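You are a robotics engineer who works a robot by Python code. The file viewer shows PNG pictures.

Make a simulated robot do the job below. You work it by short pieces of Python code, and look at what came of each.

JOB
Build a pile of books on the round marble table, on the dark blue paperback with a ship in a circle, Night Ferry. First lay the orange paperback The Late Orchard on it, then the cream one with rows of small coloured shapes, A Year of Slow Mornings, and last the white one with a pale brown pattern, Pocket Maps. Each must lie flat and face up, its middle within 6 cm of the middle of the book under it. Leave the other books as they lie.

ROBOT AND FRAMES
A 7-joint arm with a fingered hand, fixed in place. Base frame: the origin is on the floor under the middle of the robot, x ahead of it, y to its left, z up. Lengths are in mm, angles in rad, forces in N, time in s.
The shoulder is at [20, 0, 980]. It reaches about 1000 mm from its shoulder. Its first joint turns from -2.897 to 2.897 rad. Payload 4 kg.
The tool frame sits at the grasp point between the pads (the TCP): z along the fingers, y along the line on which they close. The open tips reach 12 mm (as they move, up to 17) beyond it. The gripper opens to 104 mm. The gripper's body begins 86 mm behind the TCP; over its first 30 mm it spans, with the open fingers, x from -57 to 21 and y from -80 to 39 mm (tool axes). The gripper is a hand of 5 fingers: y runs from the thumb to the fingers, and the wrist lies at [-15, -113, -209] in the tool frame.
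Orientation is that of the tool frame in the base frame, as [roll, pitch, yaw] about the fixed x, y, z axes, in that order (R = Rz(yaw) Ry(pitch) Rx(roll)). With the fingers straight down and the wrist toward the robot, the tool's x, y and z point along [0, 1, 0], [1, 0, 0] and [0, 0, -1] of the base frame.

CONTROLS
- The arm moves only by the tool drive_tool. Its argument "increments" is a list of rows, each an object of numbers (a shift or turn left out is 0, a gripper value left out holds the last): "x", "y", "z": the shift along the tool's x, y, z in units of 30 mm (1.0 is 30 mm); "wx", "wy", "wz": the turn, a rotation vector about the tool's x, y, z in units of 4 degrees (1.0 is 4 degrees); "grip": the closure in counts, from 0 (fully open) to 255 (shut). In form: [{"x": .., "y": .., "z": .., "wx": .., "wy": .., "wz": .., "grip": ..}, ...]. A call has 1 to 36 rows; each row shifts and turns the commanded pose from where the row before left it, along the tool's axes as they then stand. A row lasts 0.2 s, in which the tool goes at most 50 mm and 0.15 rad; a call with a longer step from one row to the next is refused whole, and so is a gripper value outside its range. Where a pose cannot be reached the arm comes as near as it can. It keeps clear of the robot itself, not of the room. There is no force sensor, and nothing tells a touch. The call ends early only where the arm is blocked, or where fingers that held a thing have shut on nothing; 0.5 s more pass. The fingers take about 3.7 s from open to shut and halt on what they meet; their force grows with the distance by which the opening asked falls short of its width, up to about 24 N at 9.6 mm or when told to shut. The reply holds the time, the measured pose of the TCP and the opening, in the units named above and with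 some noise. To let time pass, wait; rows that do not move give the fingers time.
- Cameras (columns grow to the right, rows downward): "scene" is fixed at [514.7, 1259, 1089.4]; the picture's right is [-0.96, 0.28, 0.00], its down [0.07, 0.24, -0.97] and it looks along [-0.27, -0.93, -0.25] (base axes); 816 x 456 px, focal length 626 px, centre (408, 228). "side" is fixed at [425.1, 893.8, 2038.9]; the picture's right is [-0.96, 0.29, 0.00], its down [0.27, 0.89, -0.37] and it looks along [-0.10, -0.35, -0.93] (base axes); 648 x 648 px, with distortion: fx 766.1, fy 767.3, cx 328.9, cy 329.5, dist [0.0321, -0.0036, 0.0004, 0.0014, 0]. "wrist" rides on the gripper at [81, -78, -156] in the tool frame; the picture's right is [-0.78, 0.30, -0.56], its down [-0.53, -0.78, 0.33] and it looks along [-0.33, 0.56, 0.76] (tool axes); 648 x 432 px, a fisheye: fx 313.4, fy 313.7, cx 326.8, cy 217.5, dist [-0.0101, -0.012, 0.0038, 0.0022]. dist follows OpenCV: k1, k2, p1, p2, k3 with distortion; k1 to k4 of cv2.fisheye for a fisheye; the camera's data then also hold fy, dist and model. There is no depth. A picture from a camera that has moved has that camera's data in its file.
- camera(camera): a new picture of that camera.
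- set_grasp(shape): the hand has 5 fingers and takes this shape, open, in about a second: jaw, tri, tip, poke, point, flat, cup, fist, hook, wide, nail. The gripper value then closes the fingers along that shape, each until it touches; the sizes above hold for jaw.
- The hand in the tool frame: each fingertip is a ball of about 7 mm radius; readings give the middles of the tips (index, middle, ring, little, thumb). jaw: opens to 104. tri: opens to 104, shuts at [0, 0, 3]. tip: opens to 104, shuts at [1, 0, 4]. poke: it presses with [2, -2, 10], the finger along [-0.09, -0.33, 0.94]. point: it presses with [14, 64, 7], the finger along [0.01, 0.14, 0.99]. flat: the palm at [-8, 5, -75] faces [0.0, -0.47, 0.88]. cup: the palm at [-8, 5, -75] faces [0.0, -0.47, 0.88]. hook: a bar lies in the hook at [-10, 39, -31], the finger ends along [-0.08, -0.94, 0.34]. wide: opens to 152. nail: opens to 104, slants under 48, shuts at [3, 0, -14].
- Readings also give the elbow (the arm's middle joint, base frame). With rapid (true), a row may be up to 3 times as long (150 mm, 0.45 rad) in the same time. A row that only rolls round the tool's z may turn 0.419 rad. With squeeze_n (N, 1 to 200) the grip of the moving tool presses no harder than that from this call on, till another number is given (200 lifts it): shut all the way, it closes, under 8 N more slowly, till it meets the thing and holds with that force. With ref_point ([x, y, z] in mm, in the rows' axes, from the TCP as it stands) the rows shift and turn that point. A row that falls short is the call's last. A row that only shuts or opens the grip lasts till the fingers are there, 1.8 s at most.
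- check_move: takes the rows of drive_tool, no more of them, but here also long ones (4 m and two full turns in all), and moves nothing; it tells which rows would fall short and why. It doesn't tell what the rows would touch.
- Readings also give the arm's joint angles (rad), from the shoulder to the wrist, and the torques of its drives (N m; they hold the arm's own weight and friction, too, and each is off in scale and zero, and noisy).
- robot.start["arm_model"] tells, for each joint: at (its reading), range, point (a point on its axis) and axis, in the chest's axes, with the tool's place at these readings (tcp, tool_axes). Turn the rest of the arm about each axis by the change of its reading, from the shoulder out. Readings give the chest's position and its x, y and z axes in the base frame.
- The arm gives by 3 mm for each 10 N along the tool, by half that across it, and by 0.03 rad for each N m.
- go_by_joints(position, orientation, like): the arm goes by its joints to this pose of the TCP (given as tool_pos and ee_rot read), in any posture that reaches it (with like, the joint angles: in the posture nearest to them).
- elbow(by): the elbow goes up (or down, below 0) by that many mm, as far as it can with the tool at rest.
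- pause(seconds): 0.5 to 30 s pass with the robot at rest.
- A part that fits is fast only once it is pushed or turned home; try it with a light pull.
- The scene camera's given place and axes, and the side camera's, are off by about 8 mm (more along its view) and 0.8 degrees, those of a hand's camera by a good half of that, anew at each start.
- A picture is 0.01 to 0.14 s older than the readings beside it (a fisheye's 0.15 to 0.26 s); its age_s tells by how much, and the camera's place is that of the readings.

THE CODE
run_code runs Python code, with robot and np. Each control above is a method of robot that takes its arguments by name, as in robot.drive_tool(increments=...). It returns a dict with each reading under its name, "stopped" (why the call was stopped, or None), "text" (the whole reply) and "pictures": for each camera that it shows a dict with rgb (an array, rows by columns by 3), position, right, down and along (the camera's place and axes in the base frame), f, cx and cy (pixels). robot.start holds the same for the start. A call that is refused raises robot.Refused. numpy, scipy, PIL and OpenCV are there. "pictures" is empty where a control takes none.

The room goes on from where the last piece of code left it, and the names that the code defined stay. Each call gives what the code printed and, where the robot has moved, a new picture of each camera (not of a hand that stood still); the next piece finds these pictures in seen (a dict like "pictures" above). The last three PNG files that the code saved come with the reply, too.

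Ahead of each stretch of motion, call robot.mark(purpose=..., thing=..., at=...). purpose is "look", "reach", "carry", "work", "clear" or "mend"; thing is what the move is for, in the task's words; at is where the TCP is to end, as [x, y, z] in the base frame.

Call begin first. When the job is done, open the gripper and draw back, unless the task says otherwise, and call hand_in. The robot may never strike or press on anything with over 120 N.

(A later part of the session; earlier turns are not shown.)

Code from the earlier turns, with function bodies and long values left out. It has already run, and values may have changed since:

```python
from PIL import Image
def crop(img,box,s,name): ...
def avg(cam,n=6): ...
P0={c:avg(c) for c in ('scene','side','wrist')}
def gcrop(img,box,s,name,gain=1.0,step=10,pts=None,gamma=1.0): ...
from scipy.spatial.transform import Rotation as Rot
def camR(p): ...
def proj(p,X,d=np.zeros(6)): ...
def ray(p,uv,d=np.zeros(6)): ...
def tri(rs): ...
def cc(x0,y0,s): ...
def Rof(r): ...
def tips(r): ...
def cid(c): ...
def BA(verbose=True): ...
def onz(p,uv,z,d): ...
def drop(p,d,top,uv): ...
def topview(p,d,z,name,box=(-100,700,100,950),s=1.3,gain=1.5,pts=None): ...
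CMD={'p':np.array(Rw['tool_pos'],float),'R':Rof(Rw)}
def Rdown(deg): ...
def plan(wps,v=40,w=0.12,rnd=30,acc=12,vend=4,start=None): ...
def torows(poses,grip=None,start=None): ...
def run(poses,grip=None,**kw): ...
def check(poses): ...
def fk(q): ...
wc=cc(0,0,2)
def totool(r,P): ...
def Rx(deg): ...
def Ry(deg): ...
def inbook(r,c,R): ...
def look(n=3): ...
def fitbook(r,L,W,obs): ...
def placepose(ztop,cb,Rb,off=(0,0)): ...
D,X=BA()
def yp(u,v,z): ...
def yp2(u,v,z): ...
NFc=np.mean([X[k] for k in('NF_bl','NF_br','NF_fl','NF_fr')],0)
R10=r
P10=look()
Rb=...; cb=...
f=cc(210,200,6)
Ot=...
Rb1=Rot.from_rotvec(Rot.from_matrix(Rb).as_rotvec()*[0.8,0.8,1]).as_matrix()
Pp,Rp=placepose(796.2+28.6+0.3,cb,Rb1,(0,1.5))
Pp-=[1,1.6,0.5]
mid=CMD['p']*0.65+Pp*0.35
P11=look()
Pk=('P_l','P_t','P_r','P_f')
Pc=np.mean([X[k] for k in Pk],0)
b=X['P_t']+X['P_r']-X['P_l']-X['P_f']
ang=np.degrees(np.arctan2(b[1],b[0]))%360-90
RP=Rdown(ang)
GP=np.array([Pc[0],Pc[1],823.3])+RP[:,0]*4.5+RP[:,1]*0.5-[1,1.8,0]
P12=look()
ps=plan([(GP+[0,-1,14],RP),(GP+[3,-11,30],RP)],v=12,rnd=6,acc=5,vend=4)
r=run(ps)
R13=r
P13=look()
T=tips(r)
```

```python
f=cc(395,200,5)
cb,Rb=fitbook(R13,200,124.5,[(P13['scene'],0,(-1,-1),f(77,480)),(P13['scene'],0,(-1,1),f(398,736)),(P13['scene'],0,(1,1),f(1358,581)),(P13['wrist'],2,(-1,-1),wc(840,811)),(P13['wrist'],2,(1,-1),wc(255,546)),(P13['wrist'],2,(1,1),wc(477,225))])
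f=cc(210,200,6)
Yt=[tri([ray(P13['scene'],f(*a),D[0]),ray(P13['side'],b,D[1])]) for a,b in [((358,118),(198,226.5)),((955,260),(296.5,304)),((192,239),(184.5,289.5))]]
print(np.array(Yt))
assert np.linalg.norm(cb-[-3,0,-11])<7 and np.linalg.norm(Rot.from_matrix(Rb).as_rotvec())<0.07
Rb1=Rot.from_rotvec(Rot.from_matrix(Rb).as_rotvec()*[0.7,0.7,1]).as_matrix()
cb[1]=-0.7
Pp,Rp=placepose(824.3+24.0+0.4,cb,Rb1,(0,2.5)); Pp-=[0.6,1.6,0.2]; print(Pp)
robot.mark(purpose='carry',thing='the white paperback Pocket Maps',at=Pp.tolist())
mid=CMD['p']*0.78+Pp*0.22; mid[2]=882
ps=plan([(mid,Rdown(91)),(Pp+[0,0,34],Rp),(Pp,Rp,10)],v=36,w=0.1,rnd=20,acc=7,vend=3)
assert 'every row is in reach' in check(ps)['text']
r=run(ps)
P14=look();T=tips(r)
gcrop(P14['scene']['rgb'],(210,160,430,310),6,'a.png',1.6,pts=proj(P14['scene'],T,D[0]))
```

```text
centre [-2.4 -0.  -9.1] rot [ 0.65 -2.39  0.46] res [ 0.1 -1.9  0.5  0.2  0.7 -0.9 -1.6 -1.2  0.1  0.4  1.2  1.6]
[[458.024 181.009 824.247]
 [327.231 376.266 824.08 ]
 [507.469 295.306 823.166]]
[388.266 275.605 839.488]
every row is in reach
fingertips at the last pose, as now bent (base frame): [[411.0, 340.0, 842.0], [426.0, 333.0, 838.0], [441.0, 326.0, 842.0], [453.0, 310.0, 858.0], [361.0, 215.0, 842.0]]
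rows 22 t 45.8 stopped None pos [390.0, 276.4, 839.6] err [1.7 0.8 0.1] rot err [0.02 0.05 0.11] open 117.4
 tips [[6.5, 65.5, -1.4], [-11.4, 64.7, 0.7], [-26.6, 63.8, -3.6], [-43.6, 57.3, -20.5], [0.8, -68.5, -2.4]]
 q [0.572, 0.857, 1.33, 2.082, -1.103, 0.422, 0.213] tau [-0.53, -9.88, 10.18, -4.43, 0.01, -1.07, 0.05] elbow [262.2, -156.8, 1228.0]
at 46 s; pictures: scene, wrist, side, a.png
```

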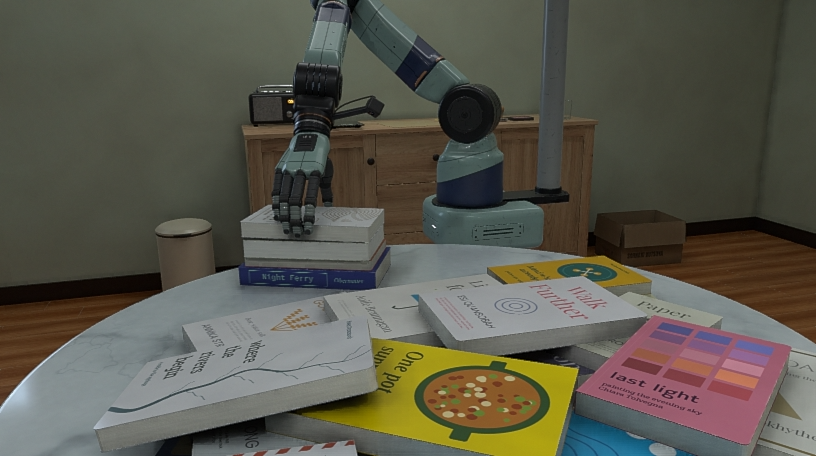

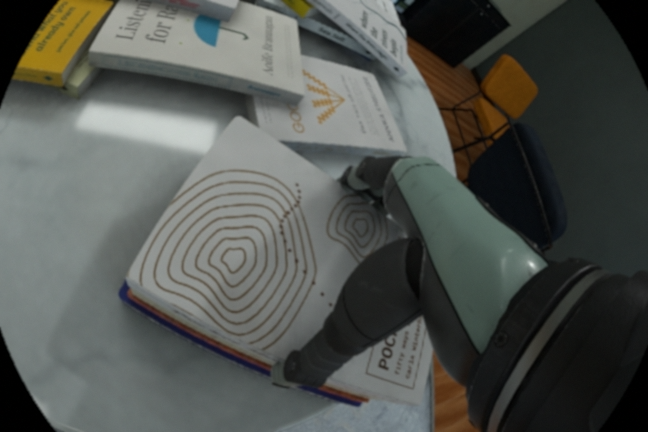

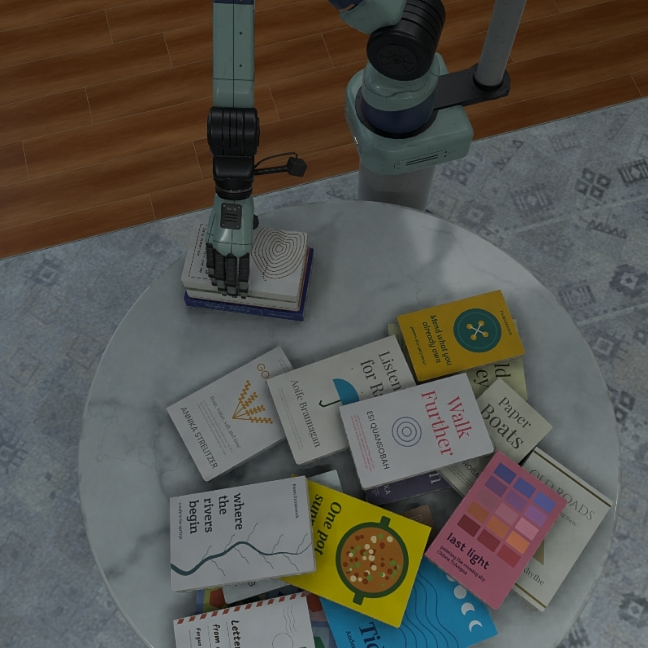

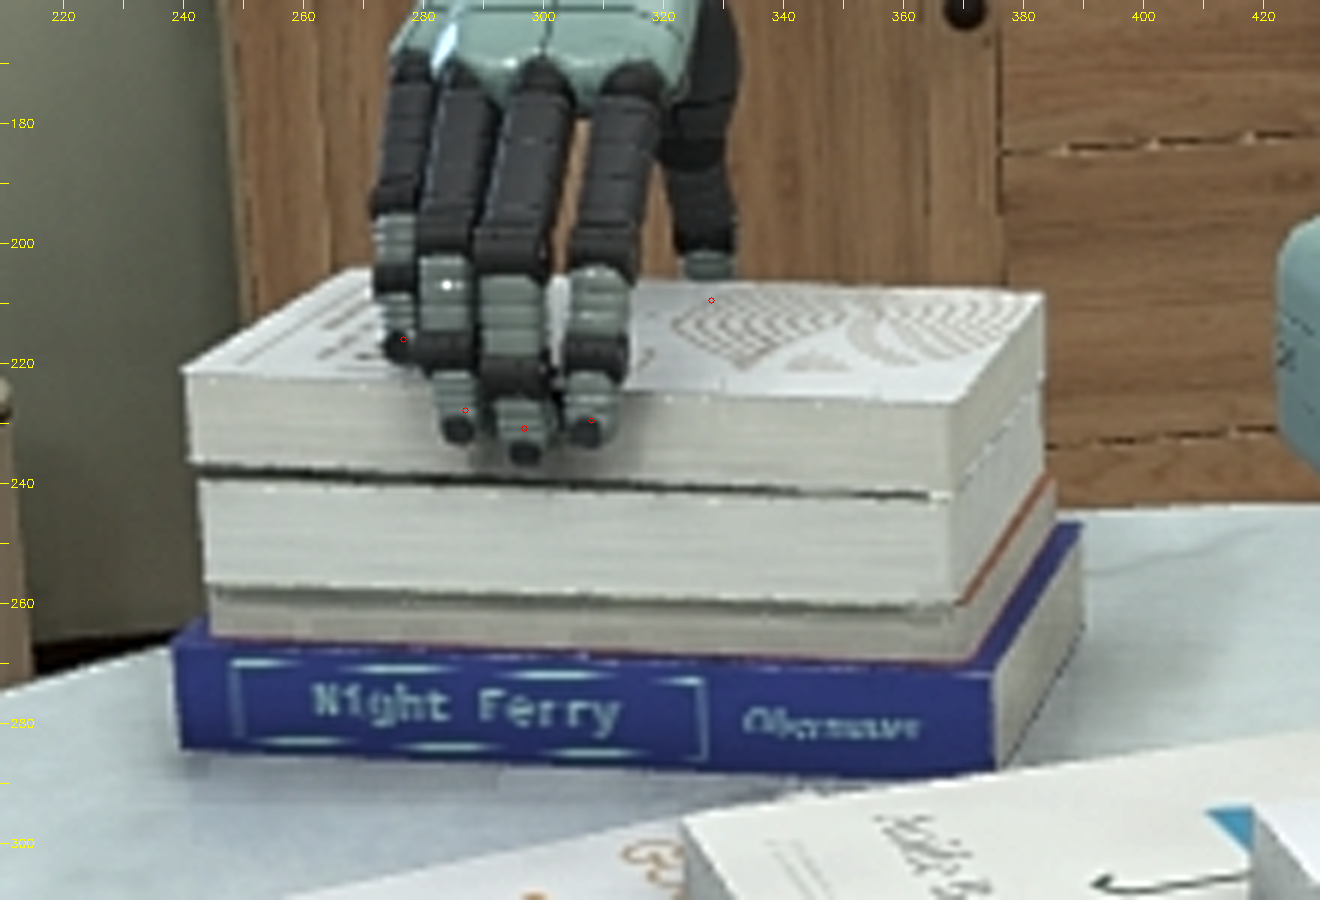

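```python
E=Pp+[70,-50,170]
robot.mark(purpose='clear',thing='the white paperback Pocket Maps',at=E.tolist())
Rq=Rp@Ry(-0.7)
r=run([(Pp-[0,0,1.3],Rq)]*2,grip=[None,0])
assert r['opening']>138
ps=plan([(Pp+[0,0,60],Rq,22),(E,Rdown(55))],v=38,rnd=25,acc=10)
assert 'every row is in reach' in check(ps)['text']
r=run(ps)
PF=look(5)
gcrop(PF['scene']['rgb'],(210,180,430,310),6,'a.png',1.4)
gcrop(PF['side']['rgb'],(160,200,340,340),6,'b.png',1.6)
df=np.abs(PF['side']['rgb'].astype(int)-P0['side']['rgb']).max(2)
Image.fromarray(np.hstack([P0['side']['rgb'],np.dstack([np.clip(df*4,0,255).astype(np.uint8)]*3)])).save('c.png')
```

```text
rows 2 t 47.3 stopped None pos [388.2, 276.7, 837.3] err [-0.1  1.1 -0.9] rot err [-0.21 -0.05  0.1 ] open 151.8
 tips [[5.2, 83.2, -15.1], [-11.1, 83.2, -14.4], [-27.5, 84.1, -16.7], [-45.2, 75.3, -35.2], [0.3, -84.1, -14.7]]
 q [0.564, 0.84, 1.312, 2.089, -1.121, 0.401, 0.23] tau [0.09, -9.3, 9.16, -4.22, 0.09, -0.7, 0.01] elbow [258.9, -153.6, 1237.2]
every row is in reach
fingertips at the last pose, as now bent (base frame): [[502.0, 298.0, 1024.0], [516.0, 288.0, 1023.0], [530.0, 279.0, 1026.0], [540.0, 264.0, 1045.0], [411.0, 158.0, 1024.0]]
rows 10 t 49.8 stopped None pos [459.3, 226.1, 1009.6] err [1.  0.5 0.1] rot err [0.03 0.17 0.04] open 151.8
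 tips [[5.2, 83.2, -15.1], [-11.1, 83.2, -14.4], [-27.5, 84.1, -16.7], [-46.3, 77.6, -37.7], [0.3, -84.1, -14.7]]
 q [0.812, 0.798, 1.702, 1.803, -0.834, 0.857, 0.075] tau [0.38, -8.92, 9.52, -6.12, 0.15, -0.79, 0.01] elbow [210.9, -195.0, 1248.0]
at 50 s; pictures: scene, wrist, side, a.png, b.png, c.png
```

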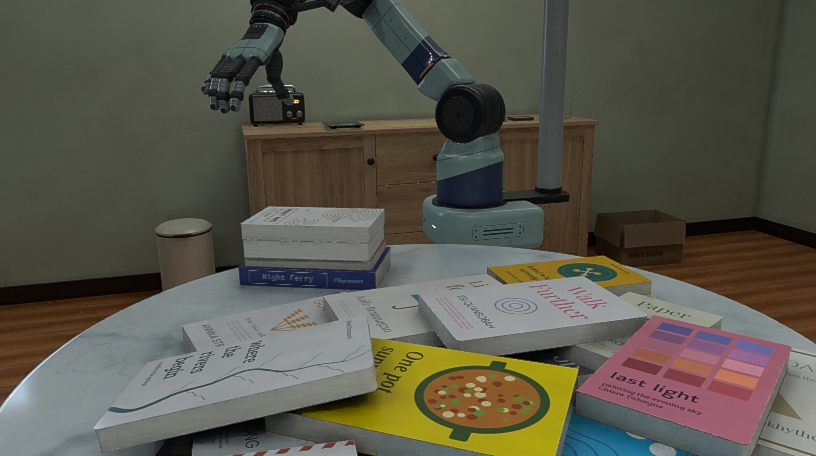

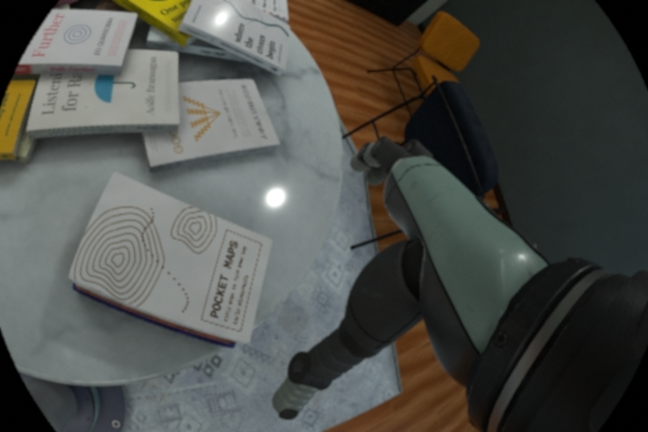

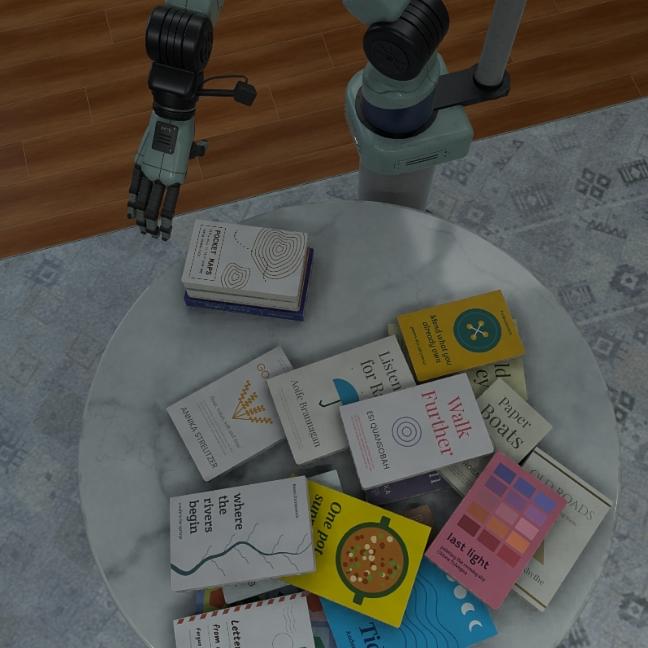

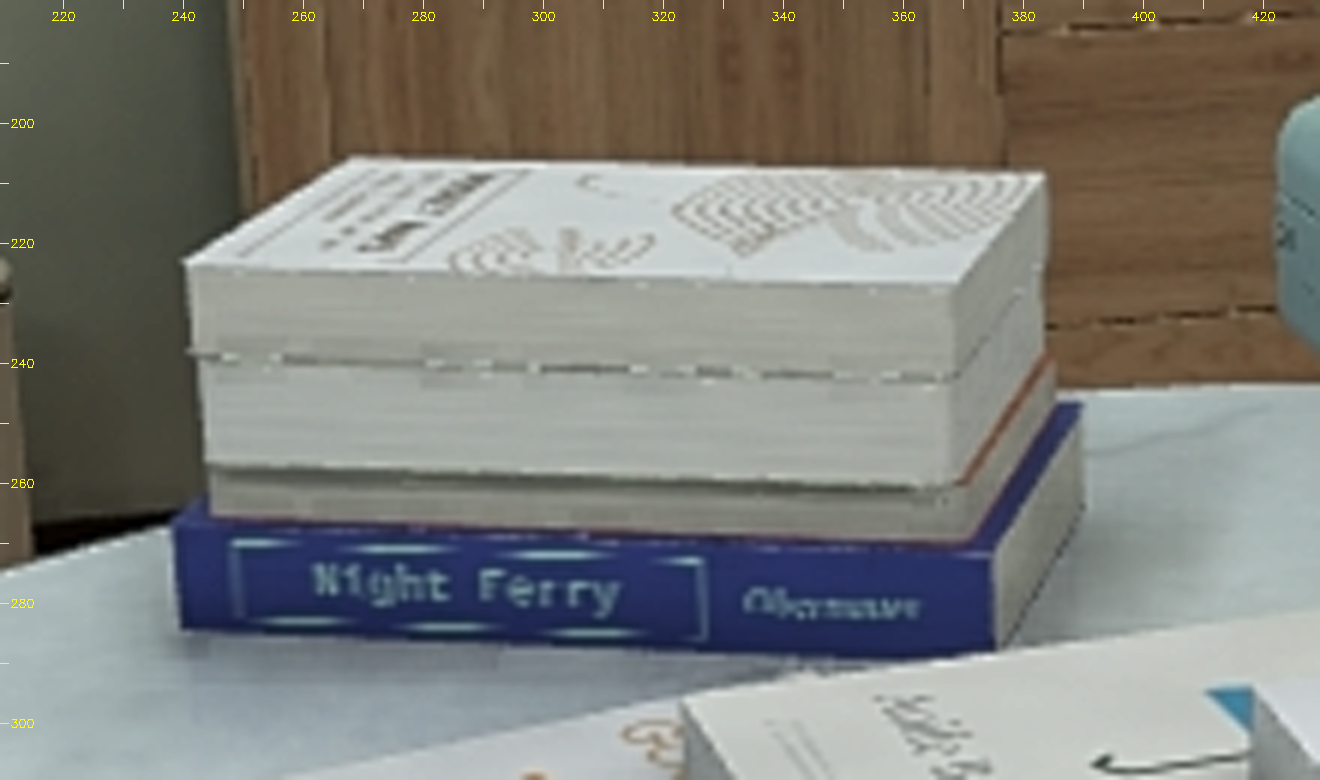

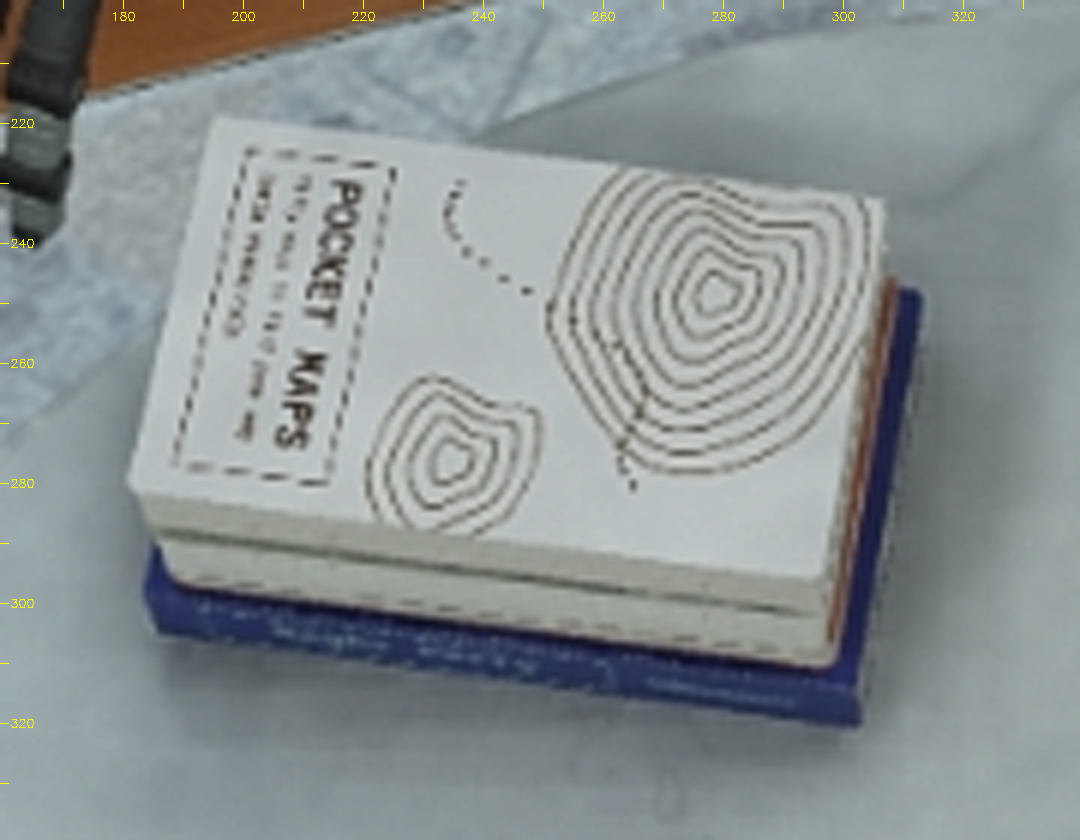

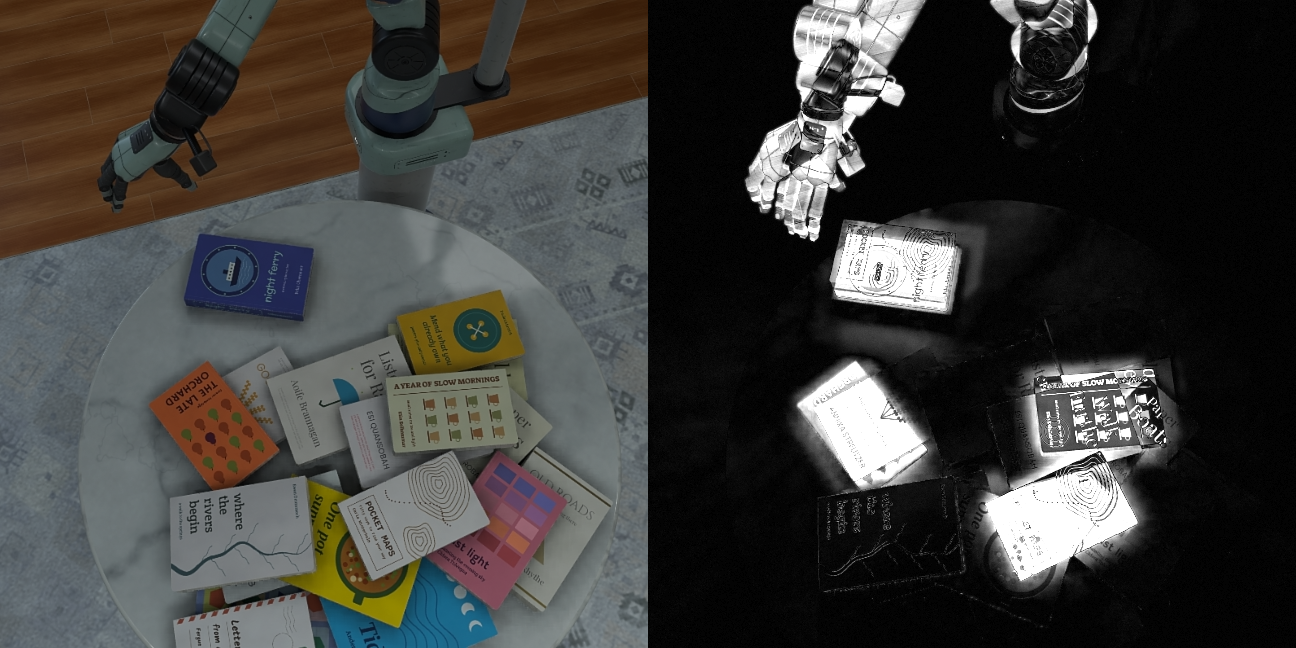

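```python
f=cc(210,180,6);g=cc(160,200,6)
Pt=np.array([tri([ray(PF['scene'],f(*a),D[0]),ray(PF['side'],g(*b),D[1])]) for a,b in [((350,156),(213,115)),((1047,173),(888,198)),((955,286),(826,582)),((181,263),(127,487))]])
print(Pt)
c=[NFc,np.mean(Ot,0),(Yt[1]+Yt[2])/2,Pt.mean(0)]
print(np.array(c),[np.linalg.norm((c[i+1]-c[i])[:2]).round(1) for i in range(3)])
```

```text
[[458.815 178.048 847.703]
 [274.569 259.598 847.382]
 [325.101 372.872 847.07 ]
 [508.453 289.013 846.925]]
[[389.925 273.154 778.832]
 [390.34  275.116 795.855]
 [417.35  335.786 823.623]
 [391.735 274.883 847.27 ]] [np.float64(2.0), np.float64(66.4), np.float64(66.1)]
at 50 s; pictures: none, as the robot has not moved
```

```python
print('corner distances',[np.linalg.norm(Yt[i]-Yt[j]).round(1) for i,j in ((0,1),(1,2),(0,2))])
c[2]=(Yt[0]+Yt[1])/2
print(np.array(c),[np.linalg.norm((c[i+1]-c[i])[:2]).round(1) for i in range(3)])
```

```text
corner distances [np.float64(235.0), np.float64(197.6), np.float64(124.5)]
[[389.925 273.154 778.832]
 [390.34  275.116 795.855]
 [392.628 278.637 824.164]
 [391.735 274.883 847.27 ]] [np.float64(2.0), np.float64(4.2), np.float64(3.9)]
at 50 s; pictures: none, as the robot has not moved
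```

Request:
hand_in()

```text
Handed in.
```

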